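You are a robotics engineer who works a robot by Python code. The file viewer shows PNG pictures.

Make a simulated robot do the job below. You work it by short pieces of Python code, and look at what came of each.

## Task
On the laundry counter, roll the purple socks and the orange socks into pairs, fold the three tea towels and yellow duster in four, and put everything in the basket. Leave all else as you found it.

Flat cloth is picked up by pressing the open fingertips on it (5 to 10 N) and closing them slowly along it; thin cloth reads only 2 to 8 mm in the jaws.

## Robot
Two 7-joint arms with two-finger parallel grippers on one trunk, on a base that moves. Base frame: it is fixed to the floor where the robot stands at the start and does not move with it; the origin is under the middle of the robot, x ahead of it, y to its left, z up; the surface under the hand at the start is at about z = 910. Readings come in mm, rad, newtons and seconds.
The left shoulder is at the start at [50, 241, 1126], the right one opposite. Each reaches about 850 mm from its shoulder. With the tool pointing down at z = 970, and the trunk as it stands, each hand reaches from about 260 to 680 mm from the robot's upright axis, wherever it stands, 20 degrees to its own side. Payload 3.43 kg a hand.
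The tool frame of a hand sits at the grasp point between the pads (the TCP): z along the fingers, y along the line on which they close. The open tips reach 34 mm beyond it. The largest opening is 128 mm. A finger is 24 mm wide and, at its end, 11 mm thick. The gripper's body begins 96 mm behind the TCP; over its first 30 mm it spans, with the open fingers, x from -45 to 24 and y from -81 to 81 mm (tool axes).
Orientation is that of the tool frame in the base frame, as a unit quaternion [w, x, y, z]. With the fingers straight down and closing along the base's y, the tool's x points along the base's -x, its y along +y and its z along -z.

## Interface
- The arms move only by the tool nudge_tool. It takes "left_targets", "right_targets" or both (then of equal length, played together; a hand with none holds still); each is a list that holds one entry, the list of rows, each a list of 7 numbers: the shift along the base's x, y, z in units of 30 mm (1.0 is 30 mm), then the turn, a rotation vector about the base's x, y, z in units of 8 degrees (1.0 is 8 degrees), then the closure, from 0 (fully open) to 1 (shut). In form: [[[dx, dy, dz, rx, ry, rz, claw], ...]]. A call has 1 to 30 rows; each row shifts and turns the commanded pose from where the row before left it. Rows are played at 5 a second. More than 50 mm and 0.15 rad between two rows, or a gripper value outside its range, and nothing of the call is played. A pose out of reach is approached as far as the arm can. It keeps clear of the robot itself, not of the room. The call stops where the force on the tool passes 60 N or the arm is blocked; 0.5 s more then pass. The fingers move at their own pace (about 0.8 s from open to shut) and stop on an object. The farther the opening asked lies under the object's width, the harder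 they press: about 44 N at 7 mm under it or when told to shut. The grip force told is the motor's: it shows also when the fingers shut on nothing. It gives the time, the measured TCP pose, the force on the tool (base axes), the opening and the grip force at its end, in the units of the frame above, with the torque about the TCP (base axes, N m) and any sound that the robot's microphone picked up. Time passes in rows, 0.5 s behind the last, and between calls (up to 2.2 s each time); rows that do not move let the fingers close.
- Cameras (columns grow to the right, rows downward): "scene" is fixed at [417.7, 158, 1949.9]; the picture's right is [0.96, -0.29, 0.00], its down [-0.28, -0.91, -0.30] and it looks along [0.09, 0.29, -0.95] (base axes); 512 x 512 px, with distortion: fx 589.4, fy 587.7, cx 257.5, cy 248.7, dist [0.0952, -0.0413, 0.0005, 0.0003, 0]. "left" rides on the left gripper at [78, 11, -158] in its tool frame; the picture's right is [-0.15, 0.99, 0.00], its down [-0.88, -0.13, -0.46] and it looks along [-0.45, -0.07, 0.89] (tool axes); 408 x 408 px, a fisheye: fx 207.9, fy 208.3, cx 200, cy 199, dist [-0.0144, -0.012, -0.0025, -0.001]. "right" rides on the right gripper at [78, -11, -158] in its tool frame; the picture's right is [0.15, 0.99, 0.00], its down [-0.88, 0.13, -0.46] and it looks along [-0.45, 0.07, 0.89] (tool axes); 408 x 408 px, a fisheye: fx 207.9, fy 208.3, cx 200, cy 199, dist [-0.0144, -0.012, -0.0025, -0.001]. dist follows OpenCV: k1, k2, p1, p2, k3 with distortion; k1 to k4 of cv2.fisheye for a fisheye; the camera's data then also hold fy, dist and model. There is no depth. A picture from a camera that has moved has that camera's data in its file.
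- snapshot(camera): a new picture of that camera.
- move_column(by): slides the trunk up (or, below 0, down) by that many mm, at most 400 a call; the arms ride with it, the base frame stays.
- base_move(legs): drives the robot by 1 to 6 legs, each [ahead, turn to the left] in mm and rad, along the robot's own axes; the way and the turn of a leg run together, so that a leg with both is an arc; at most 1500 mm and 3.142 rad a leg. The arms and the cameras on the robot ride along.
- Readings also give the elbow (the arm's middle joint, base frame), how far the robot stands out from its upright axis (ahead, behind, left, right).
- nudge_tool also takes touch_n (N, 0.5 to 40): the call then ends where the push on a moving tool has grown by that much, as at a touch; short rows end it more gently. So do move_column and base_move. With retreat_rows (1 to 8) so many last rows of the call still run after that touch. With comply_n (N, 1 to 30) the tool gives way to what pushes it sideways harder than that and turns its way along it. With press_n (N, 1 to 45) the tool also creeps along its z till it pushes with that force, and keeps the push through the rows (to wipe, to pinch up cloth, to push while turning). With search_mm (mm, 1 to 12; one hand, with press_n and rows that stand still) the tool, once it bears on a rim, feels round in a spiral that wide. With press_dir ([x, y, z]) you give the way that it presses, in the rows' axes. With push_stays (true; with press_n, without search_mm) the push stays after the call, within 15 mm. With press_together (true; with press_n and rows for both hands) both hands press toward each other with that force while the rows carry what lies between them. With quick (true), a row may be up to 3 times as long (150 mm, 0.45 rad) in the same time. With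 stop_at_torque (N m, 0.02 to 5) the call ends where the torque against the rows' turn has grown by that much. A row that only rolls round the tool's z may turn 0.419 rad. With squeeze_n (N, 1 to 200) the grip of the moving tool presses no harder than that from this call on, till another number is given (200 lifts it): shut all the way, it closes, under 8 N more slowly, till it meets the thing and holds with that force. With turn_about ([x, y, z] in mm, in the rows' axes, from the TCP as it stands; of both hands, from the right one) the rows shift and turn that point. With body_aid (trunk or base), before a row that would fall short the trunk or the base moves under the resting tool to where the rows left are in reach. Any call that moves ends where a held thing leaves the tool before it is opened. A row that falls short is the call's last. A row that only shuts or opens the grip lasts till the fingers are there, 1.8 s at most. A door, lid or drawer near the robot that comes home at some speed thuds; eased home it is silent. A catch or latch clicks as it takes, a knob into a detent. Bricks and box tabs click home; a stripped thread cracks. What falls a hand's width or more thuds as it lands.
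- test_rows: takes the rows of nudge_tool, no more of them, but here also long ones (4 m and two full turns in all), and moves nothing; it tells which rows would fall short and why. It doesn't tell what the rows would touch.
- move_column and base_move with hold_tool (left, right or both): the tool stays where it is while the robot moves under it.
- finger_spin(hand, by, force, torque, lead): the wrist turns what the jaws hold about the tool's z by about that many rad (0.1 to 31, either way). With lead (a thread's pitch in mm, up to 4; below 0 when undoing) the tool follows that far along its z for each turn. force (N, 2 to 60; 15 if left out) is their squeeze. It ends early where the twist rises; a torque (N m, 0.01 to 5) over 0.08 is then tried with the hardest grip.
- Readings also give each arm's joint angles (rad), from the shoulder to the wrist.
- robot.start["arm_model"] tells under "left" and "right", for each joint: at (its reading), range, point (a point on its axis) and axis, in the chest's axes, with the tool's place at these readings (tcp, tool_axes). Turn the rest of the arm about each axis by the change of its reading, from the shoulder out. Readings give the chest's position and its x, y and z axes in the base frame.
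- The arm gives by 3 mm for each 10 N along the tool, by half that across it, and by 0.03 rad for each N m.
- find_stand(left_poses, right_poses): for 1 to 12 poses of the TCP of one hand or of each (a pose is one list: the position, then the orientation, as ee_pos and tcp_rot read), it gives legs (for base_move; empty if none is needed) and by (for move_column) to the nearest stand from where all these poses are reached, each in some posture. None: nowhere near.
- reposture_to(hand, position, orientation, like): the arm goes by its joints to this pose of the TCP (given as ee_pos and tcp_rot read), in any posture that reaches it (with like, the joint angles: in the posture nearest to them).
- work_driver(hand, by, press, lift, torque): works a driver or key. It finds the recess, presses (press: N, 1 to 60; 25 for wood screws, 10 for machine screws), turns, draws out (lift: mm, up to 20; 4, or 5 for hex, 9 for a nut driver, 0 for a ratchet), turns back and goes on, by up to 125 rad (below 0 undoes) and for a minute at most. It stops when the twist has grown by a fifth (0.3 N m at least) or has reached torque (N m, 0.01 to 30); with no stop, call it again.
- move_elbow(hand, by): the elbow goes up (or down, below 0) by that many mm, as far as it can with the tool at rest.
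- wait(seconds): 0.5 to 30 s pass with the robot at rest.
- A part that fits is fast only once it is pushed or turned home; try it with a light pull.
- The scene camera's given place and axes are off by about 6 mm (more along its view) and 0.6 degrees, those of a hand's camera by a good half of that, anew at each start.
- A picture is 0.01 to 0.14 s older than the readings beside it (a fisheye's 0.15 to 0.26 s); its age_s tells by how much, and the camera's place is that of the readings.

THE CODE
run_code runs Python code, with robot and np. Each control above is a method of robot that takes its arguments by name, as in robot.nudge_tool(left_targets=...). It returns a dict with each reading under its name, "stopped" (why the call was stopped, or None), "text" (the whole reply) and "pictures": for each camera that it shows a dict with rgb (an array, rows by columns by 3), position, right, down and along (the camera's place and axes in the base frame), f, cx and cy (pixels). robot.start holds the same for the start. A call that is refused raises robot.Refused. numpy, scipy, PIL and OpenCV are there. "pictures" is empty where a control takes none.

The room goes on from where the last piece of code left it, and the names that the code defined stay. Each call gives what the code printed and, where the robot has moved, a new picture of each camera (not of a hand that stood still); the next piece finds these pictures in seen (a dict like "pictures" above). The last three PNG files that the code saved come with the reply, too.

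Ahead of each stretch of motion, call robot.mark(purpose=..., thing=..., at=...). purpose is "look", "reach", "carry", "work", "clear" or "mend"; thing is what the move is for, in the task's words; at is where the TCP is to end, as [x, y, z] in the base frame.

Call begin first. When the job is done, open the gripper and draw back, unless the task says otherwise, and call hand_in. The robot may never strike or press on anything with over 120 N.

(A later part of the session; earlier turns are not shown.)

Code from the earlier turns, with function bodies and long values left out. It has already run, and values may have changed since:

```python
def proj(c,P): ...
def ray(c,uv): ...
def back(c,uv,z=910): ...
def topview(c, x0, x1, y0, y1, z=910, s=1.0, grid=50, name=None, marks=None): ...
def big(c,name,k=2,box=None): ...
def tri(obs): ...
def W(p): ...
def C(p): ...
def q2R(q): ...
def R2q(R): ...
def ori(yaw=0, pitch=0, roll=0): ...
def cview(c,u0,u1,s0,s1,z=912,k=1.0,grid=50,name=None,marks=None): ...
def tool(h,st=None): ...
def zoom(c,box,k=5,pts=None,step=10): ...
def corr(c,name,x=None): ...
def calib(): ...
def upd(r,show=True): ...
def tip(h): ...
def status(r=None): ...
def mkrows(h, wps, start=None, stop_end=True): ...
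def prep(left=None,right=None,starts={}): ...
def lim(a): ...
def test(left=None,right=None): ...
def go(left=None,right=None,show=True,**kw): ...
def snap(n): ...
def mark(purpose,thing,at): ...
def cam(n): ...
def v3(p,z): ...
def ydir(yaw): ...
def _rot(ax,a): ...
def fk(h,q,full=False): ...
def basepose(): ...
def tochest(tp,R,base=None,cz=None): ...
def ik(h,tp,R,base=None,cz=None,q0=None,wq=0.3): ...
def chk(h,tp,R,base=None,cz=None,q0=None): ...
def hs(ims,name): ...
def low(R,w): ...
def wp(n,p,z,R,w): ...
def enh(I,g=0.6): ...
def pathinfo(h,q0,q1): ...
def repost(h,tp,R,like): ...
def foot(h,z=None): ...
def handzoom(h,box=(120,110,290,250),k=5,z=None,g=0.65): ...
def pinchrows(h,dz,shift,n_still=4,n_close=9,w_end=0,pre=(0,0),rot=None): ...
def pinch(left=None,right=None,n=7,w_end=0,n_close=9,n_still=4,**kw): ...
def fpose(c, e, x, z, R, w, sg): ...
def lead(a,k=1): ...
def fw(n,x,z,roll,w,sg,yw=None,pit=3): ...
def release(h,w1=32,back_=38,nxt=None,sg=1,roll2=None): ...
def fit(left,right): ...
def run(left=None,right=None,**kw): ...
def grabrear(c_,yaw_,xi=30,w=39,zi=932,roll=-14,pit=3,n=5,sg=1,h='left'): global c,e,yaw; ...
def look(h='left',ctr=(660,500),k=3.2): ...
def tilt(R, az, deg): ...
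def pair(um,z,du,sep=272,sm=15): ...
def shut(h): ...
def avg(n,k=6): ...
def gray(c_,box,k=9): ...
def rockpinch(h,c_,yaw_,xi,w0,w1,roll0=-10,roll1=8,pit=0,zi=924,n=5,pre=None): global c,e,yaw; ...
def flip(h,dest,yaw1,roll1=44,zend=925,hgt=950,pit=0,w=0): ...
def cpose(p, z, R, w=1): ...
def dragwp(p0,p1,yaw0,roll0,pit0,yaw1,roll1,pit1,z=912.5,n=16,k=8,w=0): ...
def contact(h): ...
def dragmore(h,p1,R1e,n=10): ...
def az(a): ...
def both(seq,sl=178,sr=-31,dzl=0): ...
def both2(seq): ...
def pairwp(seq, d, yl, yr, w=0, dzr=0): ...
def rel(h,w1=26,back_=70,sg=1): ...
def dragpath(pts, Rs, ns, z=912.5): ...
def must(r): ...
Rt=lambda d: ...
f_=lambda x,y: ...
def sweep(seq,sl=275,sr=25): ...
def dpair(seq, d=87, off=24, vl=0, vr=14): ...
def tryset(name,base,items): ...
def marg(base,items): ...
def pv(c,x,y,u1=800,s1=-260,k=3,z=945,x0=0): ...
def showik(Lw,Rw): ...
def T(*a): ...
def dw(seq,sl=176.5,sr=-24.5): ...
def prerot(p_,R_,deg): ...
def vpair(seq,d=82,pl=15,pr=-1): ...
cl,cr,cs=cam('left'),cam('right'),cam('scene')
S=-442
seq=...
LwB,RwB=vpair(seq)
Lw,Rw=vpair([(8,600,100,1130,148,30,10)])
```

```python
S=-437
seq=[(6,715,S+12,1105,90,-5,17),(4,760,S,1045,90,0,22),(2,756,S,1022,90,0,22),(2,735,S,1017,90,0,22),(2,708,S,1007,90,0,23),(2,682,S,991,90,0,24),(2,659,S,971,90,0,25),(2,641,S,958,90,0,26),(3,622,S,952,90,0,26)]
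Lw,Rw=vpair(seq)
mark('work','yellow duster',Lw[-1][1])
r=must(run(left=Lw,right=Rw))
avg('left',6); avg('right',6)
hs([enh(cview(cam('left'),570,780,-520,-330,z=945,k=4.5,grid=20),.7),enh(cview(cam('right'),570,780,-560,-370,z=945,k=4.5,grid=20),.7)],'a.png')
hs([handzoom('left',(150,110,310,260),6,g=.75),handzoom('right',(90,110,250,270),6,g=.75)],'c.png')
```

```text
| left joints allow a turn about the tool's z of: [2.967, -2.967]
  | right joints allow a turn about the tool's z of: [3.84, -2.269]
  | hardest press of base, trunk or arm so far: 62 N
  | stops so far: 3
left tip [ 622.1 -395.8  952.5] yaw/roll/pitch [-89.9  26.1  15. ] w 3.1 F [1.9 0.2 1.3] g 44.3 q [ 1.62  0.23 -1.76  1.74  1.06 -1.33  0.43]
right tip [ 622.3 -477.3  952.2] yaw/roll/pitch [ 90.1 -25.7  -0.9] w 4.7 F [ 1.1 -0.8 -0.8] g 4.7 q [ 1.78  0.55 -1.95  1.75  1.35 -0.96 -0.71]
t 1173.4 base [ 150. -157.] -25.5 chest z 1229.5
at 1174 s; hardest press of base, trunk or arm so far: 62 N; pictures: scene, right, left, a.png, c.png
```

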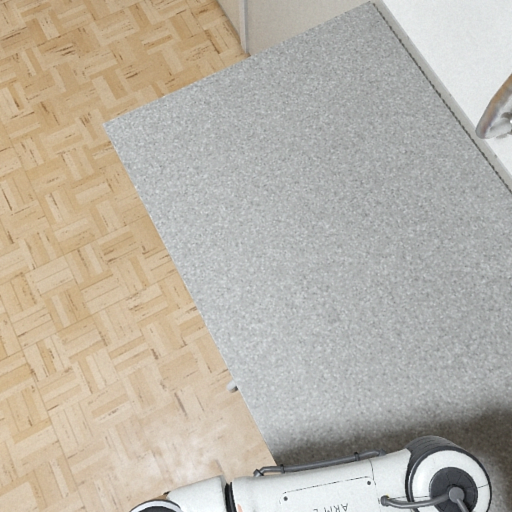

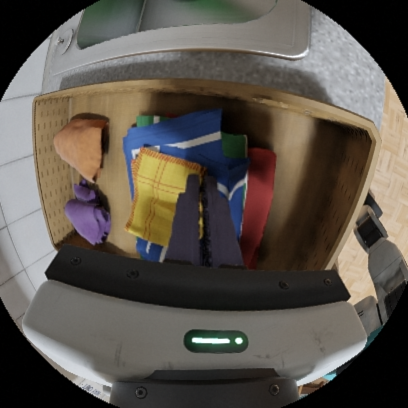

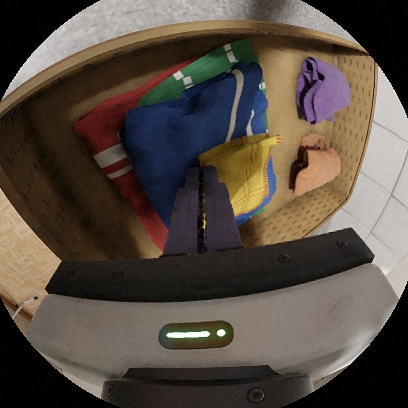

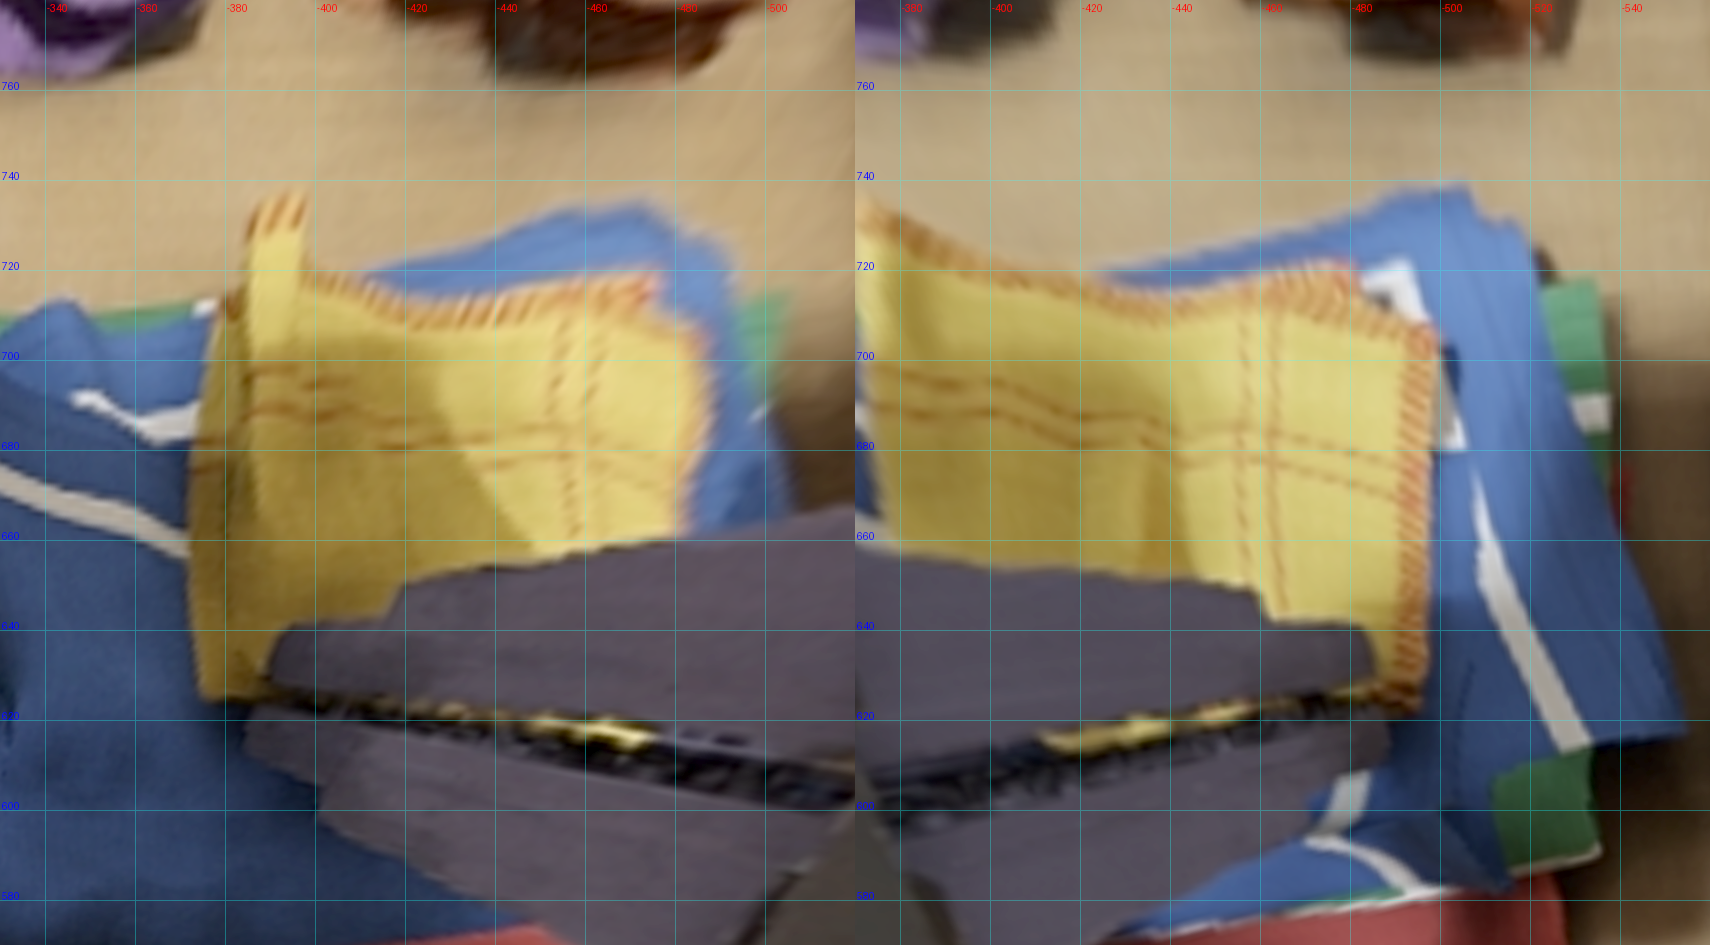

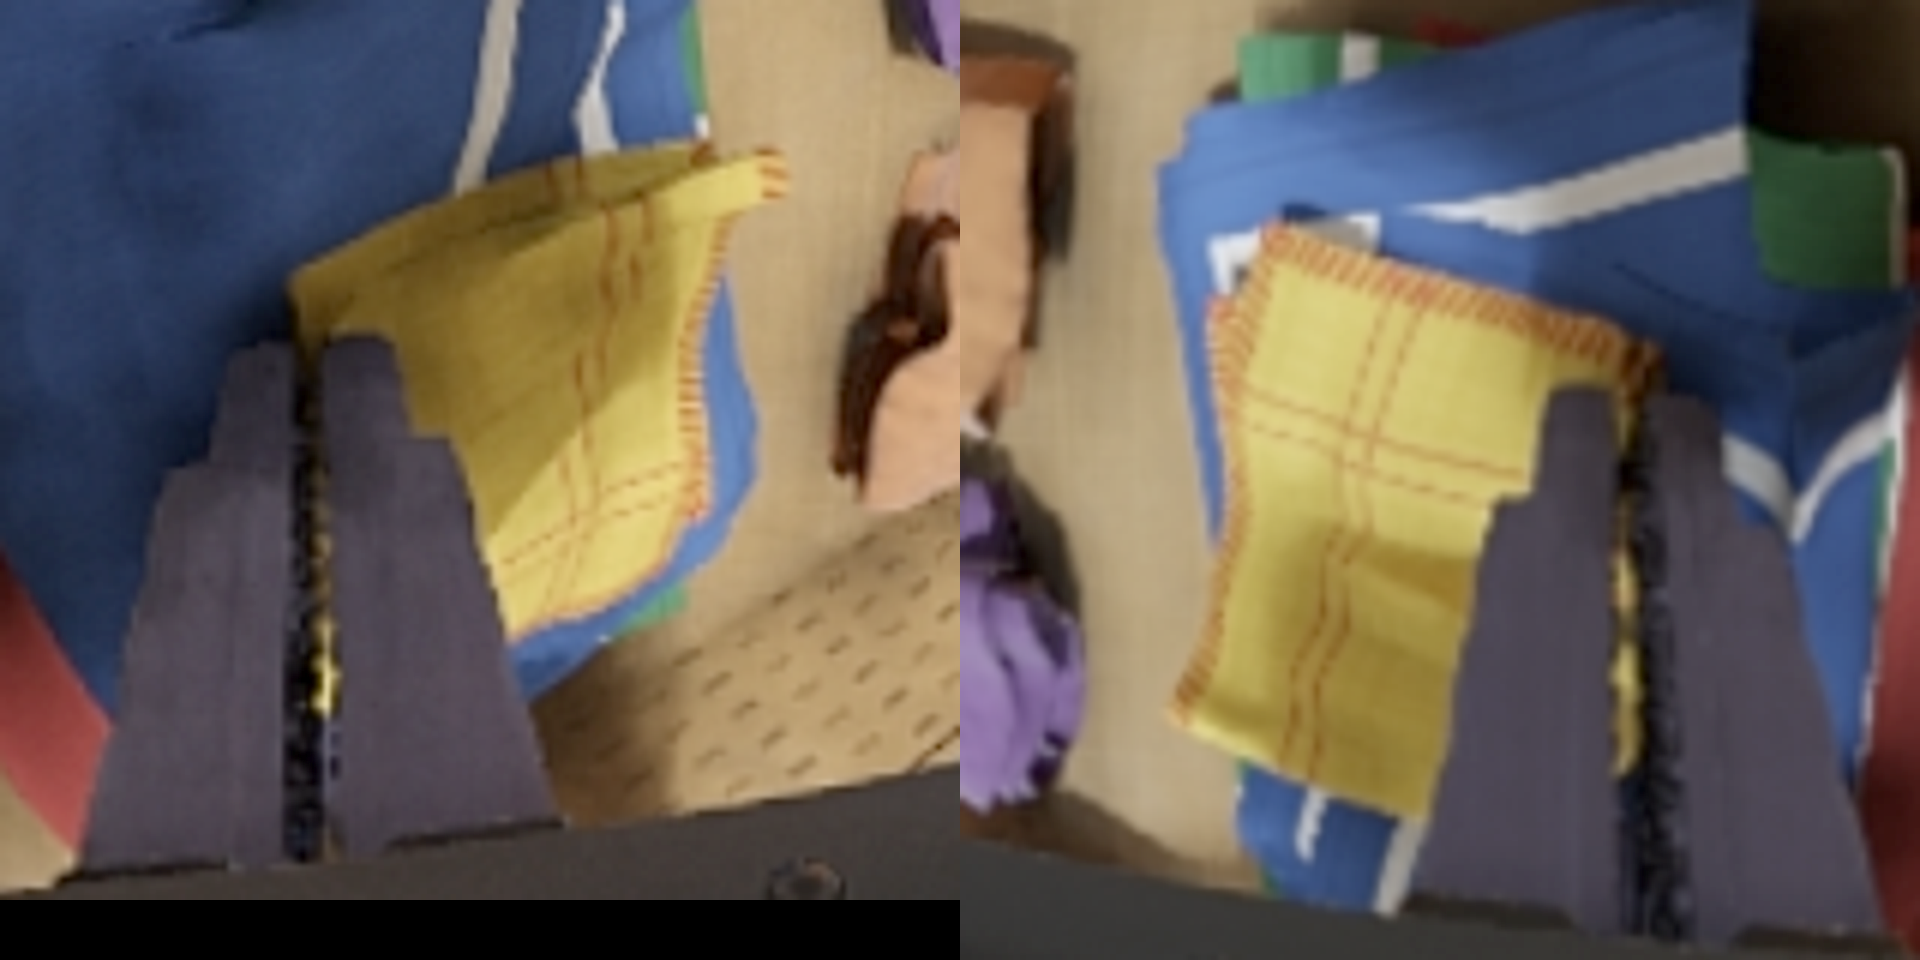

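```python
avg('left',10); avg('right',10)
hs([enh(cview(cam('left'),520,770,-480,-260,z=940,k=4,grid=20),.55),enh(cview(cam('right'),520,770,-570,-350,z=940,k=4,grid=20),.55)],'a.png')
```

```text
at 1174 s; hardest press of base, trunk or arm so far: 62 N; pictures: a.png
```

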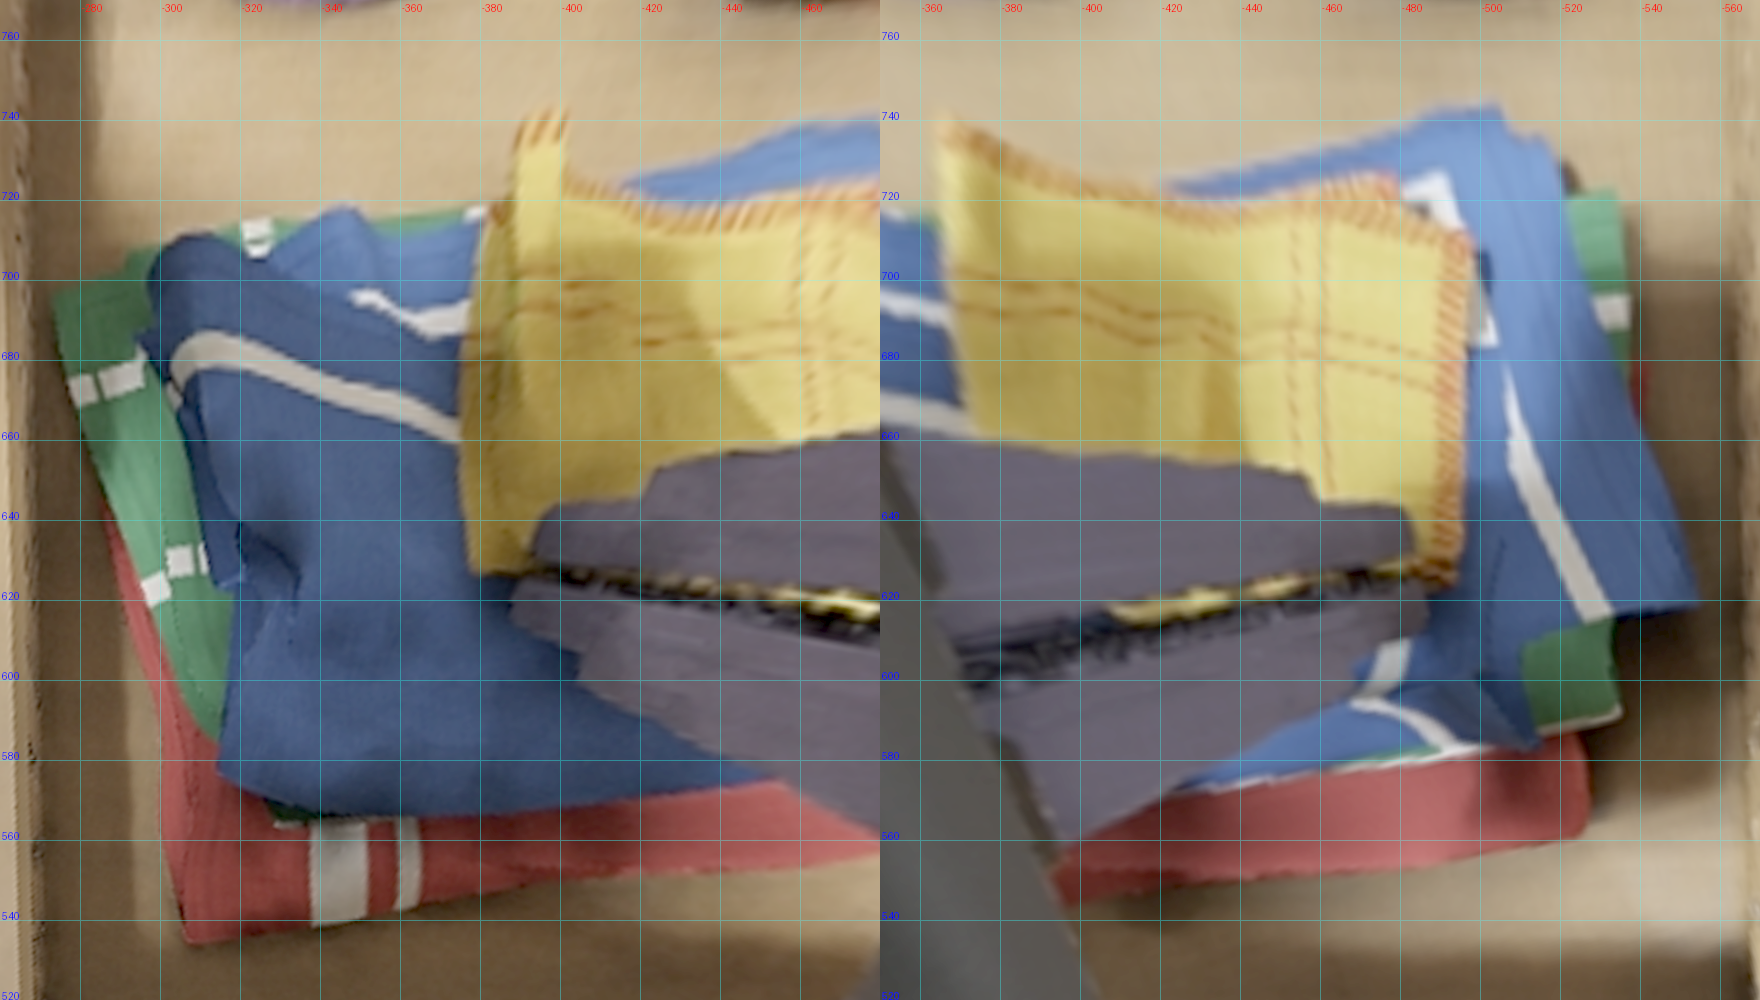

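```python
mark('mend','blue tea towel',(642,-437,939))
Lw,Rw=vpair([(3,622,S,942,90,0,26),(5,642,S,938,90,0,26),(1,642,S,938,90,0,26)])
Lw=[(n,p_+[0,0,3],R_,w) for n,p_,R_,w in Lw]
r=must(run(left=Lw,right=Rw))
avg('left',8); avg('right',8)
hs([enh(cview(cam('left'),520,770,-480,-260,z=940,k=4,grid=20),.55),enh(cview(cam('right'),520,770,-570,-350,z=940,k=4,grid=20),.55)],'a.png')
```

```text
| left joints allow a turn about the tool's z of: [2.967, -2.967]
  | right joints allow a turn about the tool's z of: [3.84, -2.269]
  | hardest press of base, trunk or arm so far: 62 N
  | stops so far: 3
left tip [ 641.7 -396.3  940.2] yaw/roll/pitch [-90.  26.  15.] w 3.1 F [-3.2 -0.7 -0.1] g 44.6 q [ 1.59  0.25 -1.77  1.69  1.04 -1.29  0.38]
right tip [ 641.4 -478.4  938. ] yaw/roll/pitch [ 90.2 -26.   -1.1] w 4.7 F [-1.8 -0.8  0.6] g 4.7 q [ 1.75  0.5  -1.97  1.66  1.35 -0.93 -0.73]
t 1176.0 base [ 150. -157.] -25.5 chest z 1228.8
at 1177 s; hardest press of base, trunk or arm so far: 62 N; pictures: scene, right, left, a.png
```

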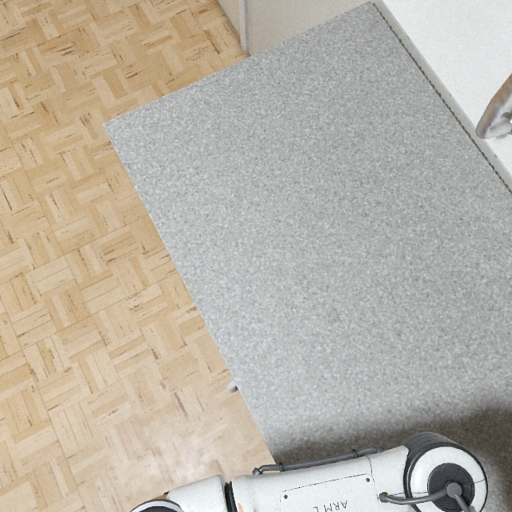

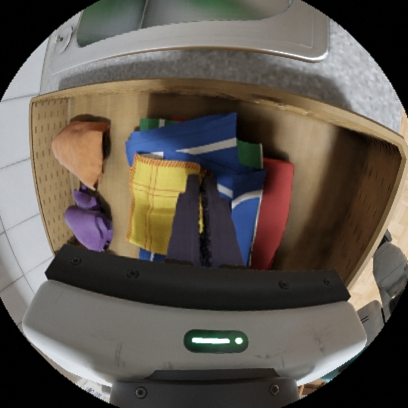

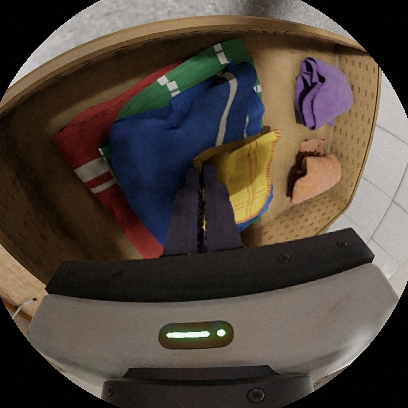

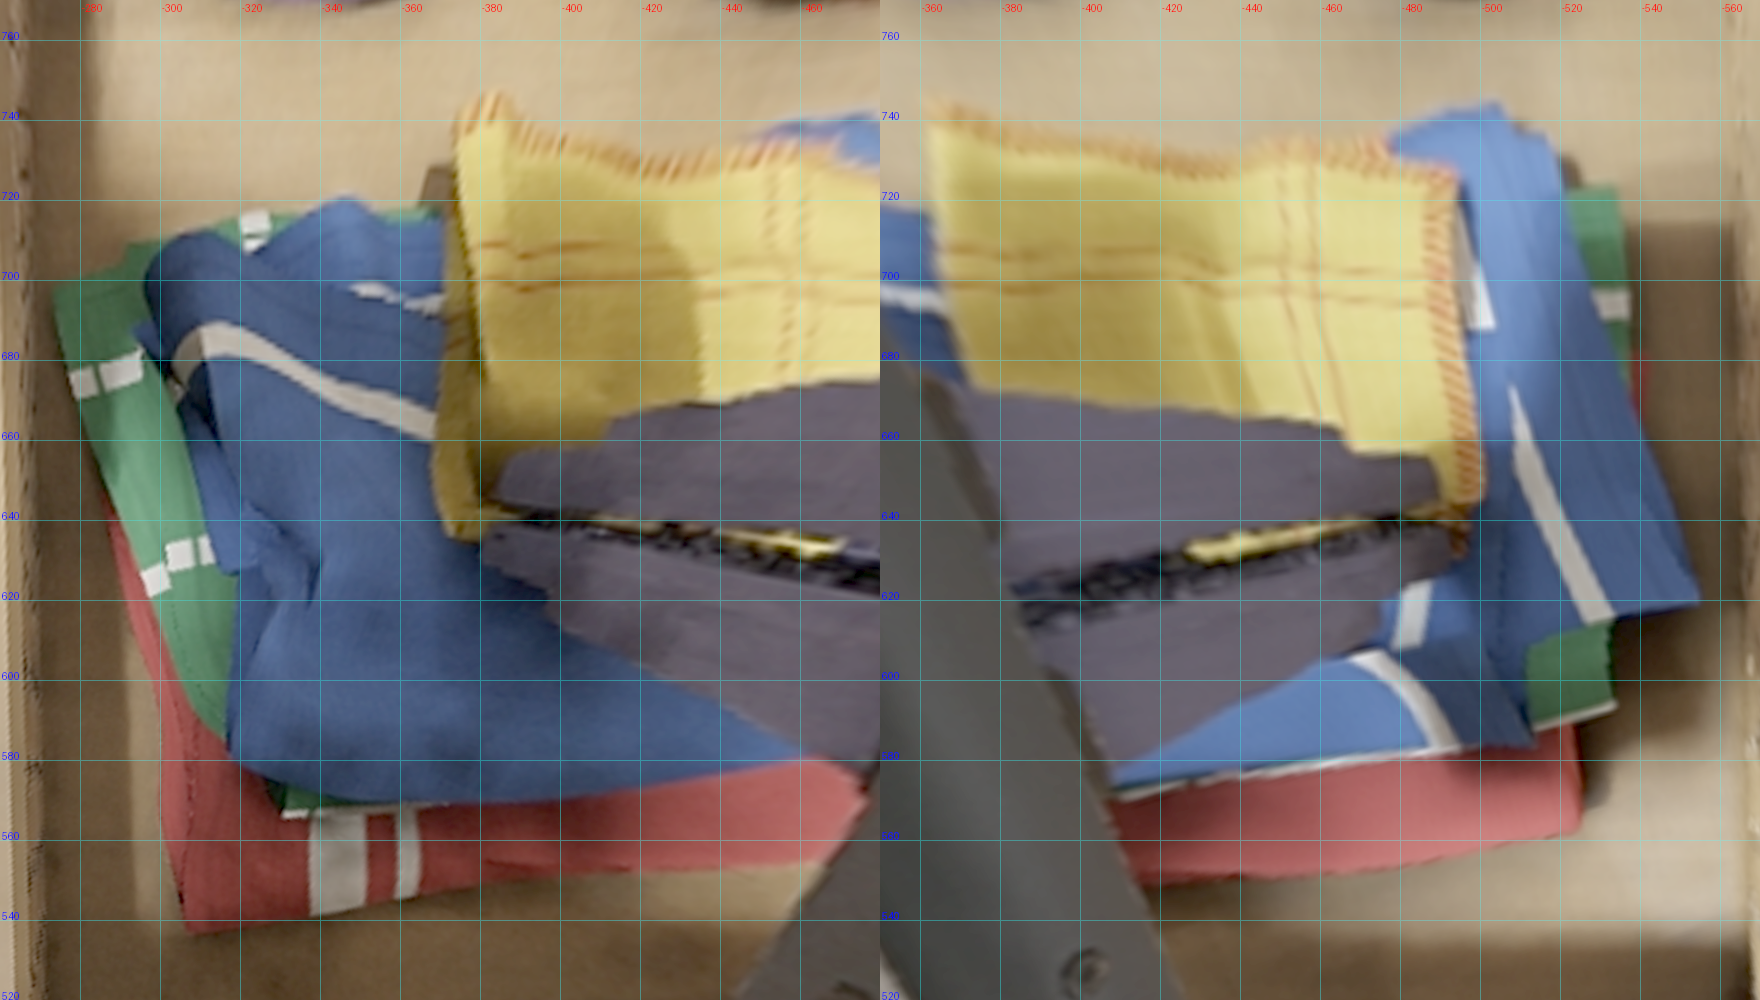

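```python
mark('carry','yellow duster',(634,-364,952))
Lw,Rw=vpair([(3,638,S+4,955,90,0,26),(6,634,S+32,957,90,0,26),(2,630,S+32,952,90,0,26)])
Lw=[(n,p_+[0,0,3],R_,w) for n,p_,R_,w in Lw]
r=must(run(left=Lw,right=Rw,show=False))
mark('clear','yellow duster',(560,-320,1060))
Lw=rel('left',24,60,1); Rw=rel('right',24,60,-1); a=Lw[0][1]; b=Rw[0][1]
Lw=[Lw[0],(3,a+[-17,6,22],None,26),(3,a+[-42,18,52],None,30),(5,np.array([560,-320,1060.]),tilt(ori(-90,8),0,16),70)]
Rw=[Rw[0],(3,b+[-17,0,22],None,26),(3,b+[-42,-6,52],None,30),(5,np.array([600,-500,1030.]),tilt(ori(90,4),0,12),70)]
must(run(left=Lw,right=Rw,ld=1))
avg('left',8); avg('right',8)
hs([enh(cview(cam('left'),520,780,-570,-270,z=940,k=3.2,grid=20),.6),enh(cview(cam('right'),520,780,-570,-270,z=940,k=3.2,grid=20),.6)],'a.png')
hs([handzoom('left',(150,100,330,260),5,g=.75),handzoom('right',(90,100,270,270),5,g=.75)],'c.png')
```

```text
| left joints allow a turn about the tool's z of: [3.316, -2.618]
  | right joints allow a turn about the tool's z of: [4.363, -1.92]
  | hardest press of base, trunk or arm so far: 62 N
  | stops so far: 3
left tip [ 560.  -320.  1060.3] yaw/roll/pitch [-90.1  15.8   7.9] w 70.5 F [ 0.2  1.1 -0.5] g 0.1 q [ 1.82  0.35 -1.54  1.92  1.52 -1.59  0.41]
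right tip [ 599.3 -499.  1029.7] yaw/roll/pitch [ 90.1 -12.3   4.3] w 69.7 F [-0.   1.3 -0.2] g 0.0 q [ 1.88  0.55 -1.82  1.51  1.81 -1.28 -1.1 ]
t 1183.3 base [ 150. -157.] -25.5 chest z 1230.2
at 1183 s; hardest press of base, trunk or arm so far: 62 N; pictures: scene, right, left, a.png, c.png
```

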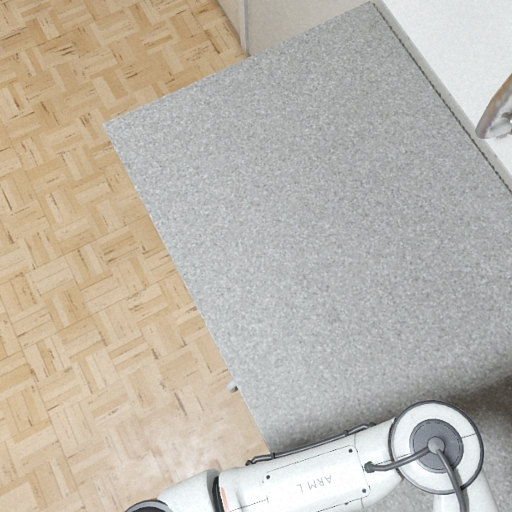

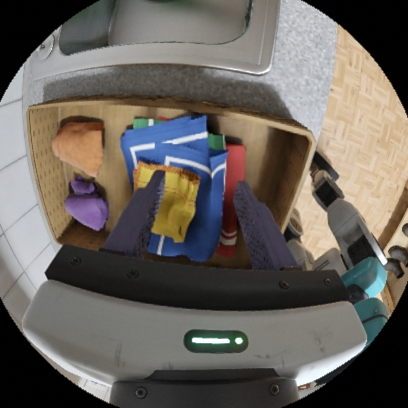

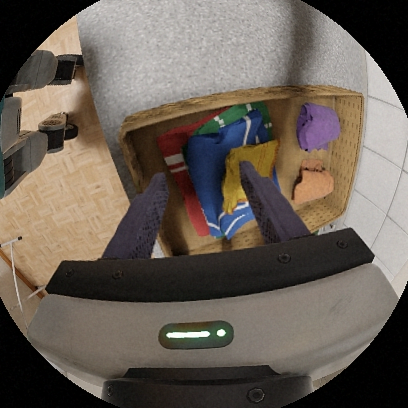

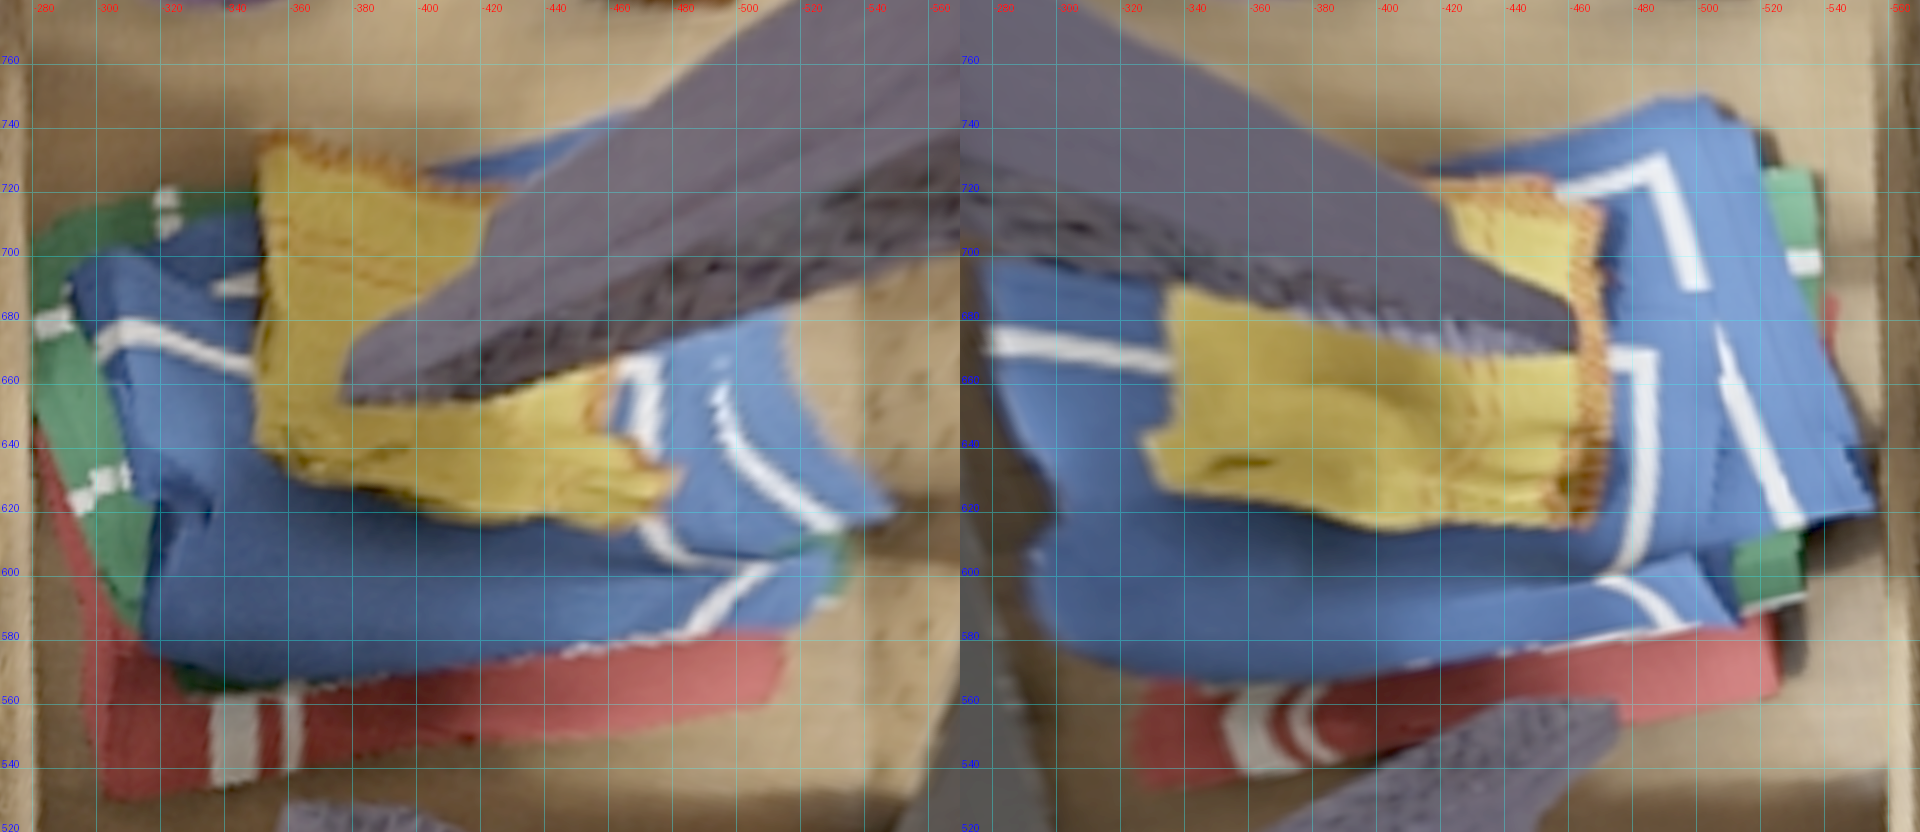

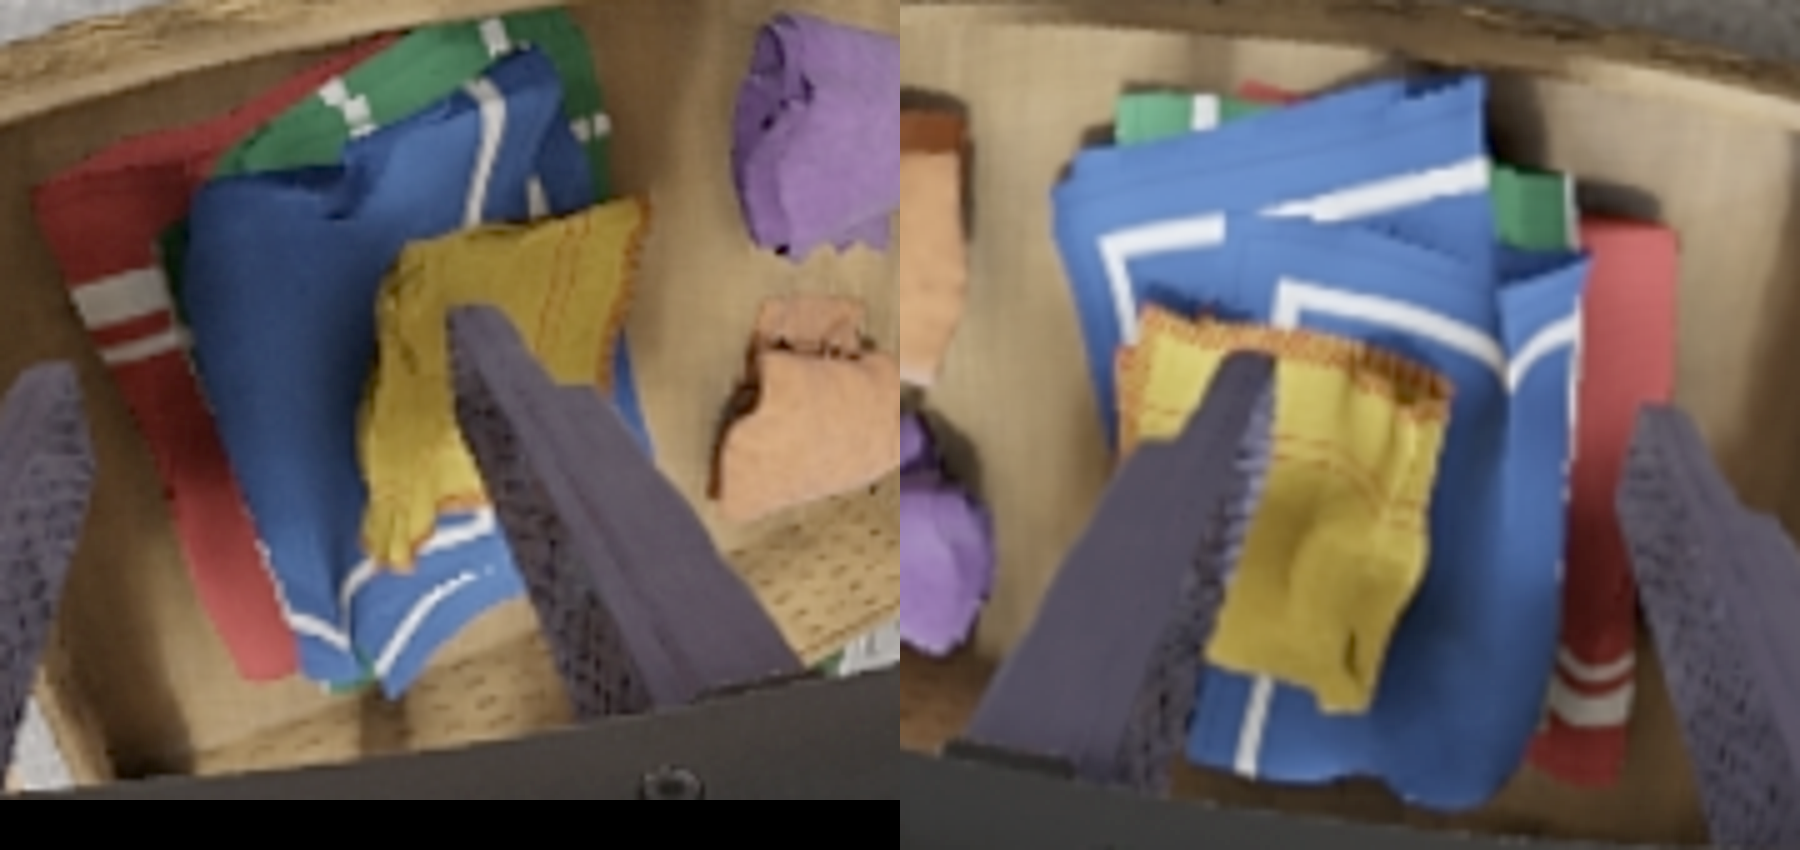

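```python
Rf=tilt(ori(90,-3),0,10)
chk('right',(675,-494,932),Rf); chk('right',(712,-494,930),Rf)
mark('mend','blue tea towel',(675,-494,932))
must(run(right=[(5,np.array([668,-495,975.]),Rf,0),(4,np.array([676,-494,938.]),Rf,0)],show=False))
p0,z0=contact('right'); print(p0,z0)
Rw=[(2,cpose(p0,932,Rf),Rf,0),(3,None,None,0)]+dragpath([p0,p0+[16,-1]],[Rf,Rf],[5],z=932)
r=must(run(right=Rw,press_n=4,press_dir=[0,0,-1]))
avg('left',8); avg('right',8)
hs([enh(cview(cam('left'),560,780,-570,-400,z=931,k=4.5,grid=20),.6),enh(cview(cam('right'),560,780,-570,-400,z=931,k=4.5,grid=20),.6)],'a.png')
```

```text
right [ 675 -494  932] base None q [ 1.69  0.21 -1.91  1.08  1.7  -1.21 -1.16] err 0.0
right [ 712 -494  930] base None q [ 1.63  0.06 -1.89  0.76  1.74 -1.24 -1.31] err 0.0
[ 667.31391876 -494.89528524] 935.5641694257588
  | right joints allow a turn about the tool's z of: [4.189, -1.745]
  | hardest press of base, trunk or arm so far: 62 N
  | stops so far: 3
left tip [ 559.9 -319.7 1060.2] yaw/roll/pitch [-90.1  15.9   7.8] w 70.5 F [ 1.   1.3 -0.2] g 0.0 q [ 1.82  0.35 -1.54  1.92  1.52 -1.59  0.41]
right tip [ 691.3 -495.3  928.5] yaw/roll/pitch [90.2 -9.8 -3.1] w 0.0 F [-2.   0.1  2.7] g 32.5 q [ 1.65  0.15 -1.89  0.95  1.71 -1.23 -1.23]
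t 1187.8 base [ 150. -157.] -25.5 chest z 1229.5
at 1188 s; hardest press of base, trunk or arm so far: 62 N; pictures: scene, right, a.png
```

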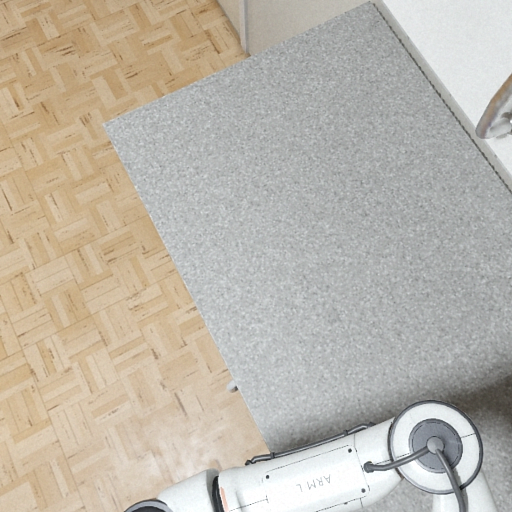

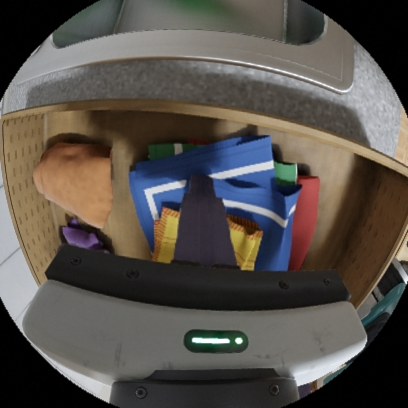

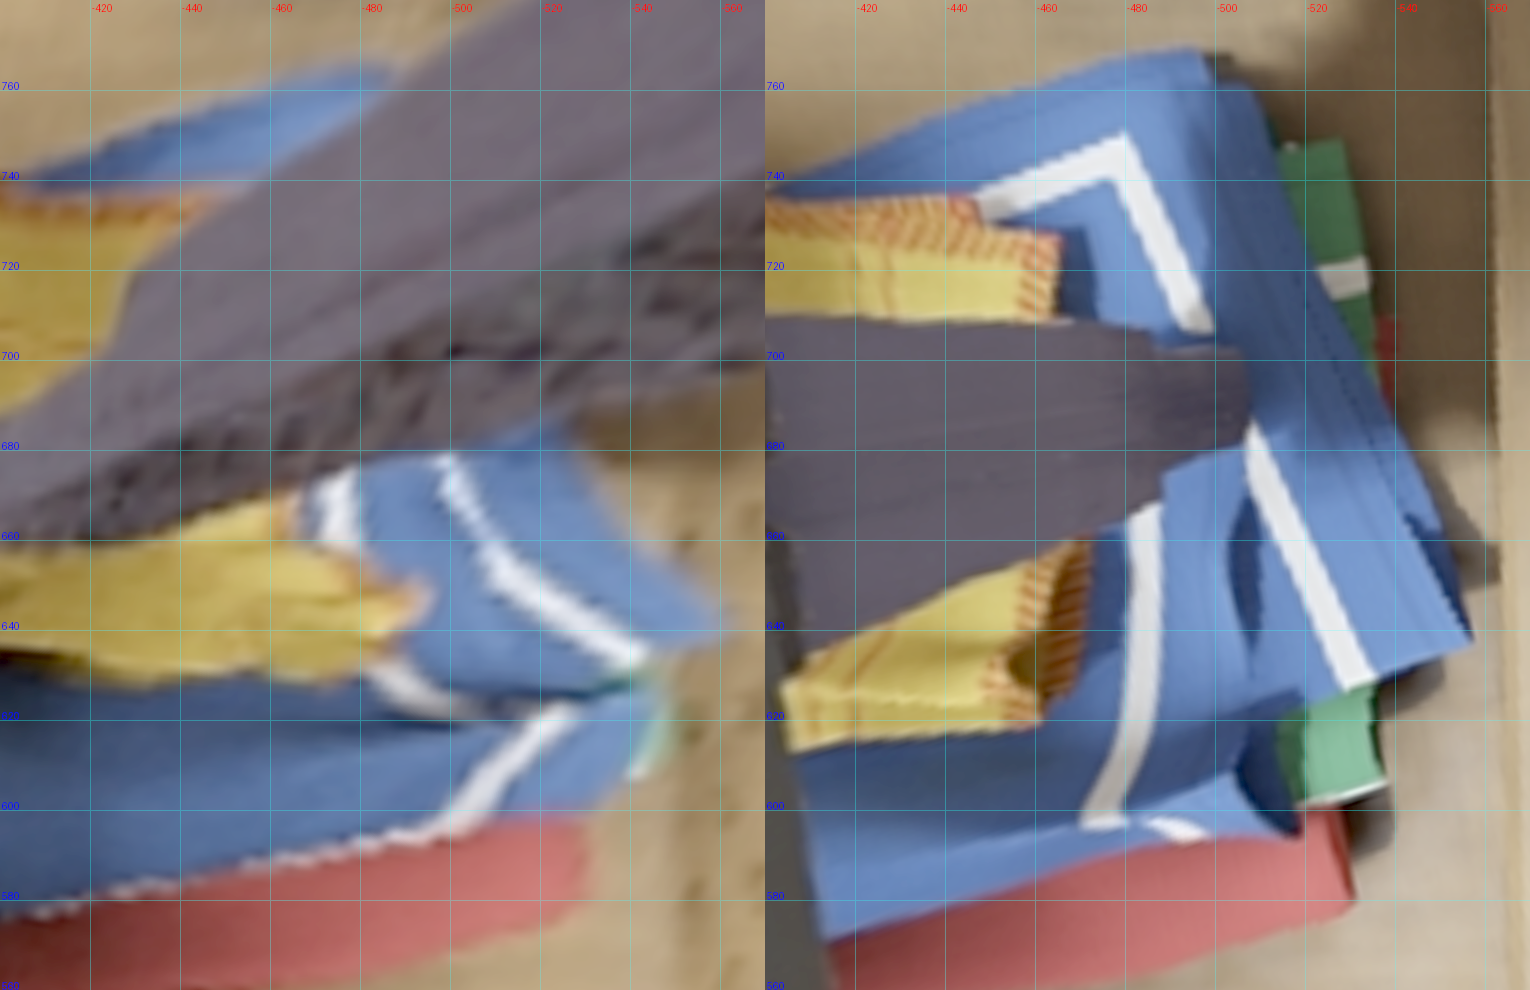

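```python
Rp=ori(90,-2)
for hd in (-25.5,-18):
    chk('right',(683,-494,928),Rp,base=(150,-157,hd)); chk('right',(720,-494,936),tilt(Rp,0,12),base=(150,-157,hd))
must(run(right=[(4,np.array([684,-494,958.]),tilt(Rp,0,6),32)],show=False))
r=must(upd(robot.base_move(legs=[[0,float(np.radians(7))]],hold_tool='right'),show=False))
must(run(right=[(3,np.array([684,-494,948.]),Rp,32)]))
avg('left',8); avg('right',8)
hs([enh(cview(cam('left'),560,790,-570,-400,z=930,k=4.3,grid=20),.6),enh(cview(cam('right'),560,790,-570,-400,z=930,k=4.3,grid=20,marks=C(foot('right',930))),.6)],'a.png')
```

```text
right [ 683 -494  928] base (150, -157, -25.5) q [ 1.53 -0.03 -1.63  0.53  1.56 -1.51 -1.45] err 0.0
right [ 720 -494  936] base (150, -157, -25.5) q [ 1.63  0.07 -1.86  0.77  1.73 -1.22 -1.32] err 0.0
right [ 683 -494  928] base (150, -157, -18) q [ 1.65  0.25 -1.9   0.9   1.8  -1.39 -1.27] err 0.0
right [ 720 -494  936] base (150, -157, -18) q [ 1.68  0.33 -1.9   1.05  1.7  -1.19 -1.17] err 0.0
  | right joints allow a turn about the tool's z of: [4.363, -1.745]
  | hardest press of base, trunk or arm so far: 62 N
  | stops so far: 3
left tip [ 576.9 -269.8 1060. ] yaw/roll/pitch [-83.1  15.8   8. ] w 70.5 F [-0.8 -0.  -0.1] g 0.0 q [ 1.82  0.35 -1.54  1.91  1.52 -1.59  0.41]
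right tip [ 683.6 -493.6  948.2] yaw/roll/pitch [90.  0. -2.] w 32.0 F [1.2 1.9 0. ] g 0.1 q [ 1.68  0.24 -1.88  0.88  1.8  -1.43 -1.28]
t 1192.0 base [ 149. -157.] -18.3 chest z 1229.1
at 1192 s; hardest press of base, trunk or arm so far: 62 N; pictures: scene, right, left, a.png
```

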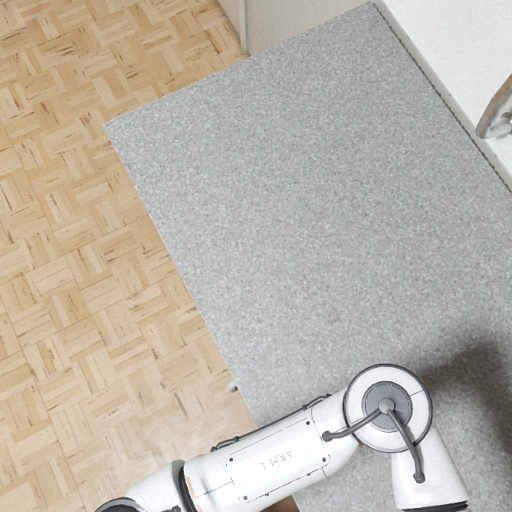

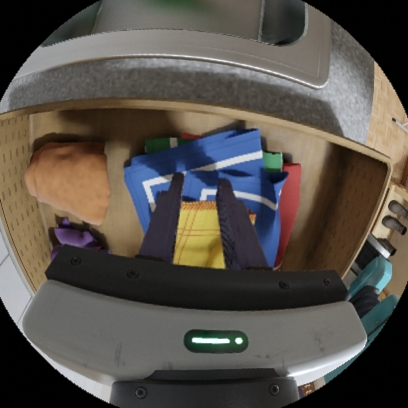

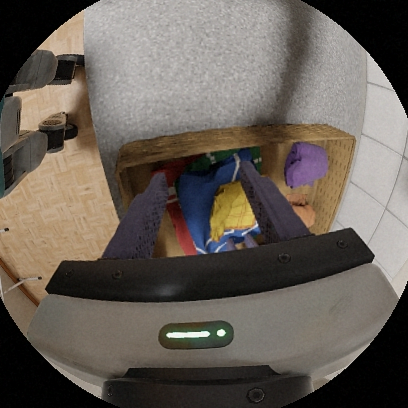

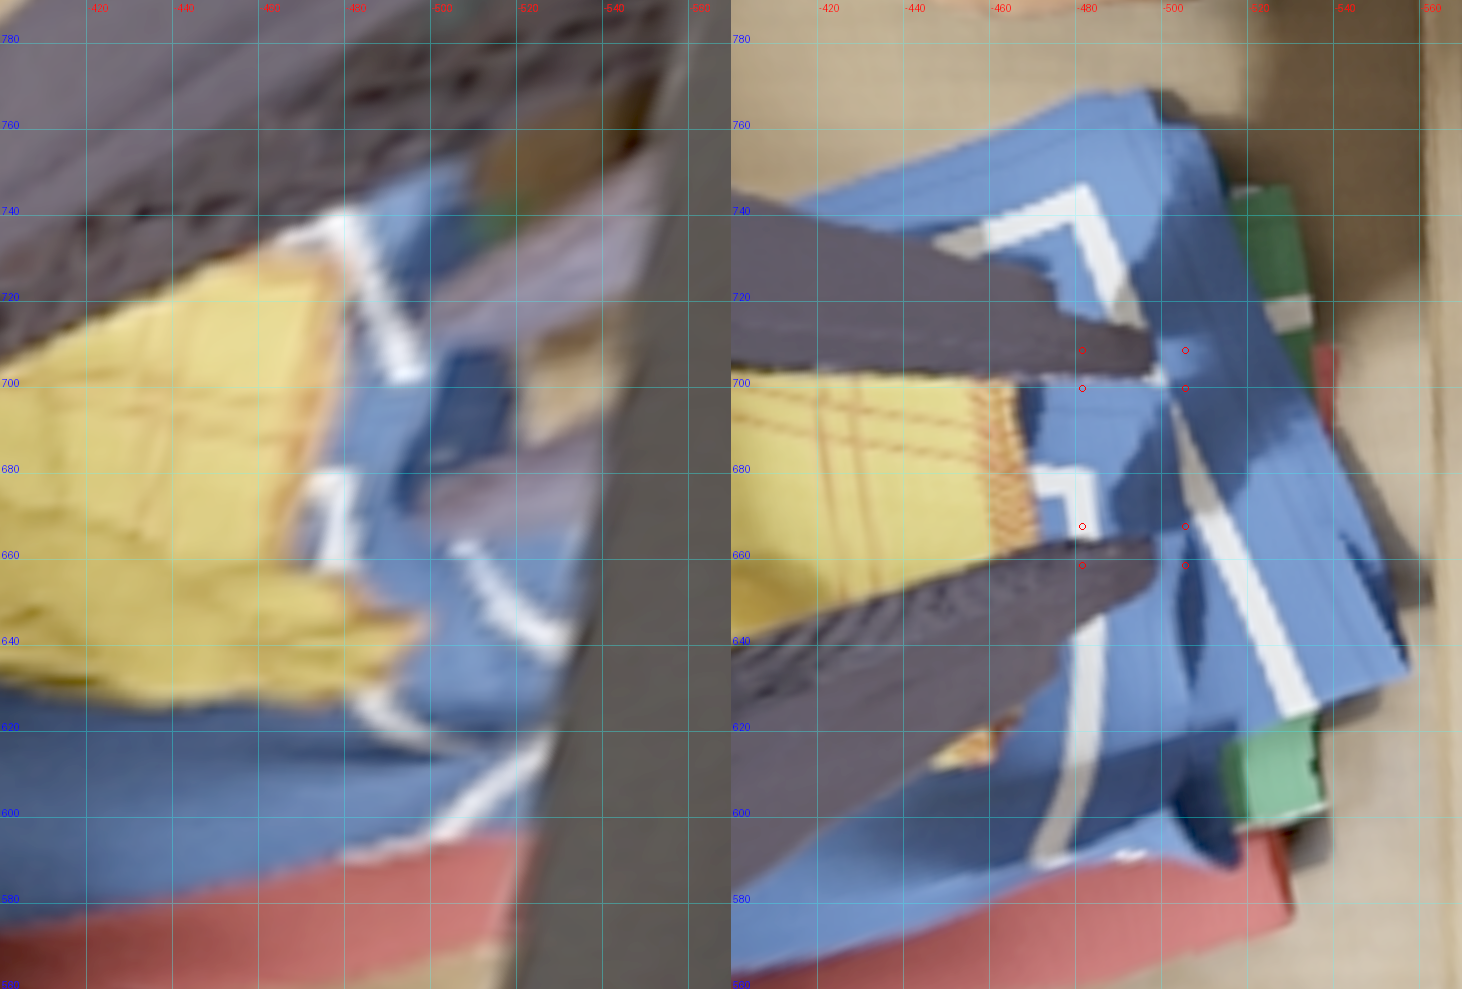

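```python
Rp=ori(90,0)
must(run(right=[(4,np.array([672,-489.5,936.]),Rp,28)],show=False))
r=pinch(right=(-7,(0,0)),n=4,n_still=3,n_close=7)
avg('right',6); A=handzoom('right',(120,120,290,240),5,g=.7)
t0_=tip('right')
must(run(right=[(3,np.array([t0_[0]+3,t0_[1],941.]),Rp,0)]))
avg('right',6); avg('left',6)
hs([A,handzoom('right',(120,120,290,240),5,g=.7)],'c.png')
hs([enh(cview(cam('left'),560,790,-570,-400,z=930,k=4.3,grid=20),.6),enh(cview(cam('right'),560,790,-570,-400,z=930,k=4.3,grid=20),.6)],'a.png')
```

```text
| right joints allow a turn about the tool's z of: [4.363, -1.745]
  | hardest press of base, trunk or arm so far: 62 N
  | stops so far: 3
left tip [ 576.7 -269.6 1060.1] yaw/roll/pitch [-83.1  15.8   8. ] w 70.5 F [ 0.  -0.4  0.1] g 0.0 q [ 1.82  0.35 -1.54  1.91  1.52 -1.59  0.41]
right tip [ 673.5 -489.6  926.9] yaw/roll/pitch [90.1 -0.2 -0. ] w 0.0 F [1.6 2.8 3.5] g 34.2 q [ 1.65  0.29 -1.86  0.96  1.79 -1.39 -1.25]
t 1198.0 base [ 149. -157.] -18.3 chest z 1229.1
  | right joints allow a turn about the tool's z of: [4.363, -1.745]
  | hardest press of base, trunk or arm so far: 62 N
  | stops so far: 3
left tip [ 577.  -269.7 1060. ] yaw/roll/pitch [-83.1  15.8   8. ] w 70.5 F [-0.2 -0.1  0.1] g 0.0 q [ 1.82  0.35 -1.54  1.91  1.52 -1.59  0.41]
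right tip [ 675.3 -489.6  938.4] yaw/roll/pitch [90.   0.2  0. ] w 0.0 F [ 0.4  1.2 -0.7] g 33.5 q [ 1.66  0.28 -1.85  0.94  1.79 -1.42 -1.26]
t 1199.1 base [ 149. -157.] -18.3 chest z 1229.1
at 1199 s; hardest press of base, trunk or arm so far: 62 N; pictures: scene, right, c.png, a.png
```

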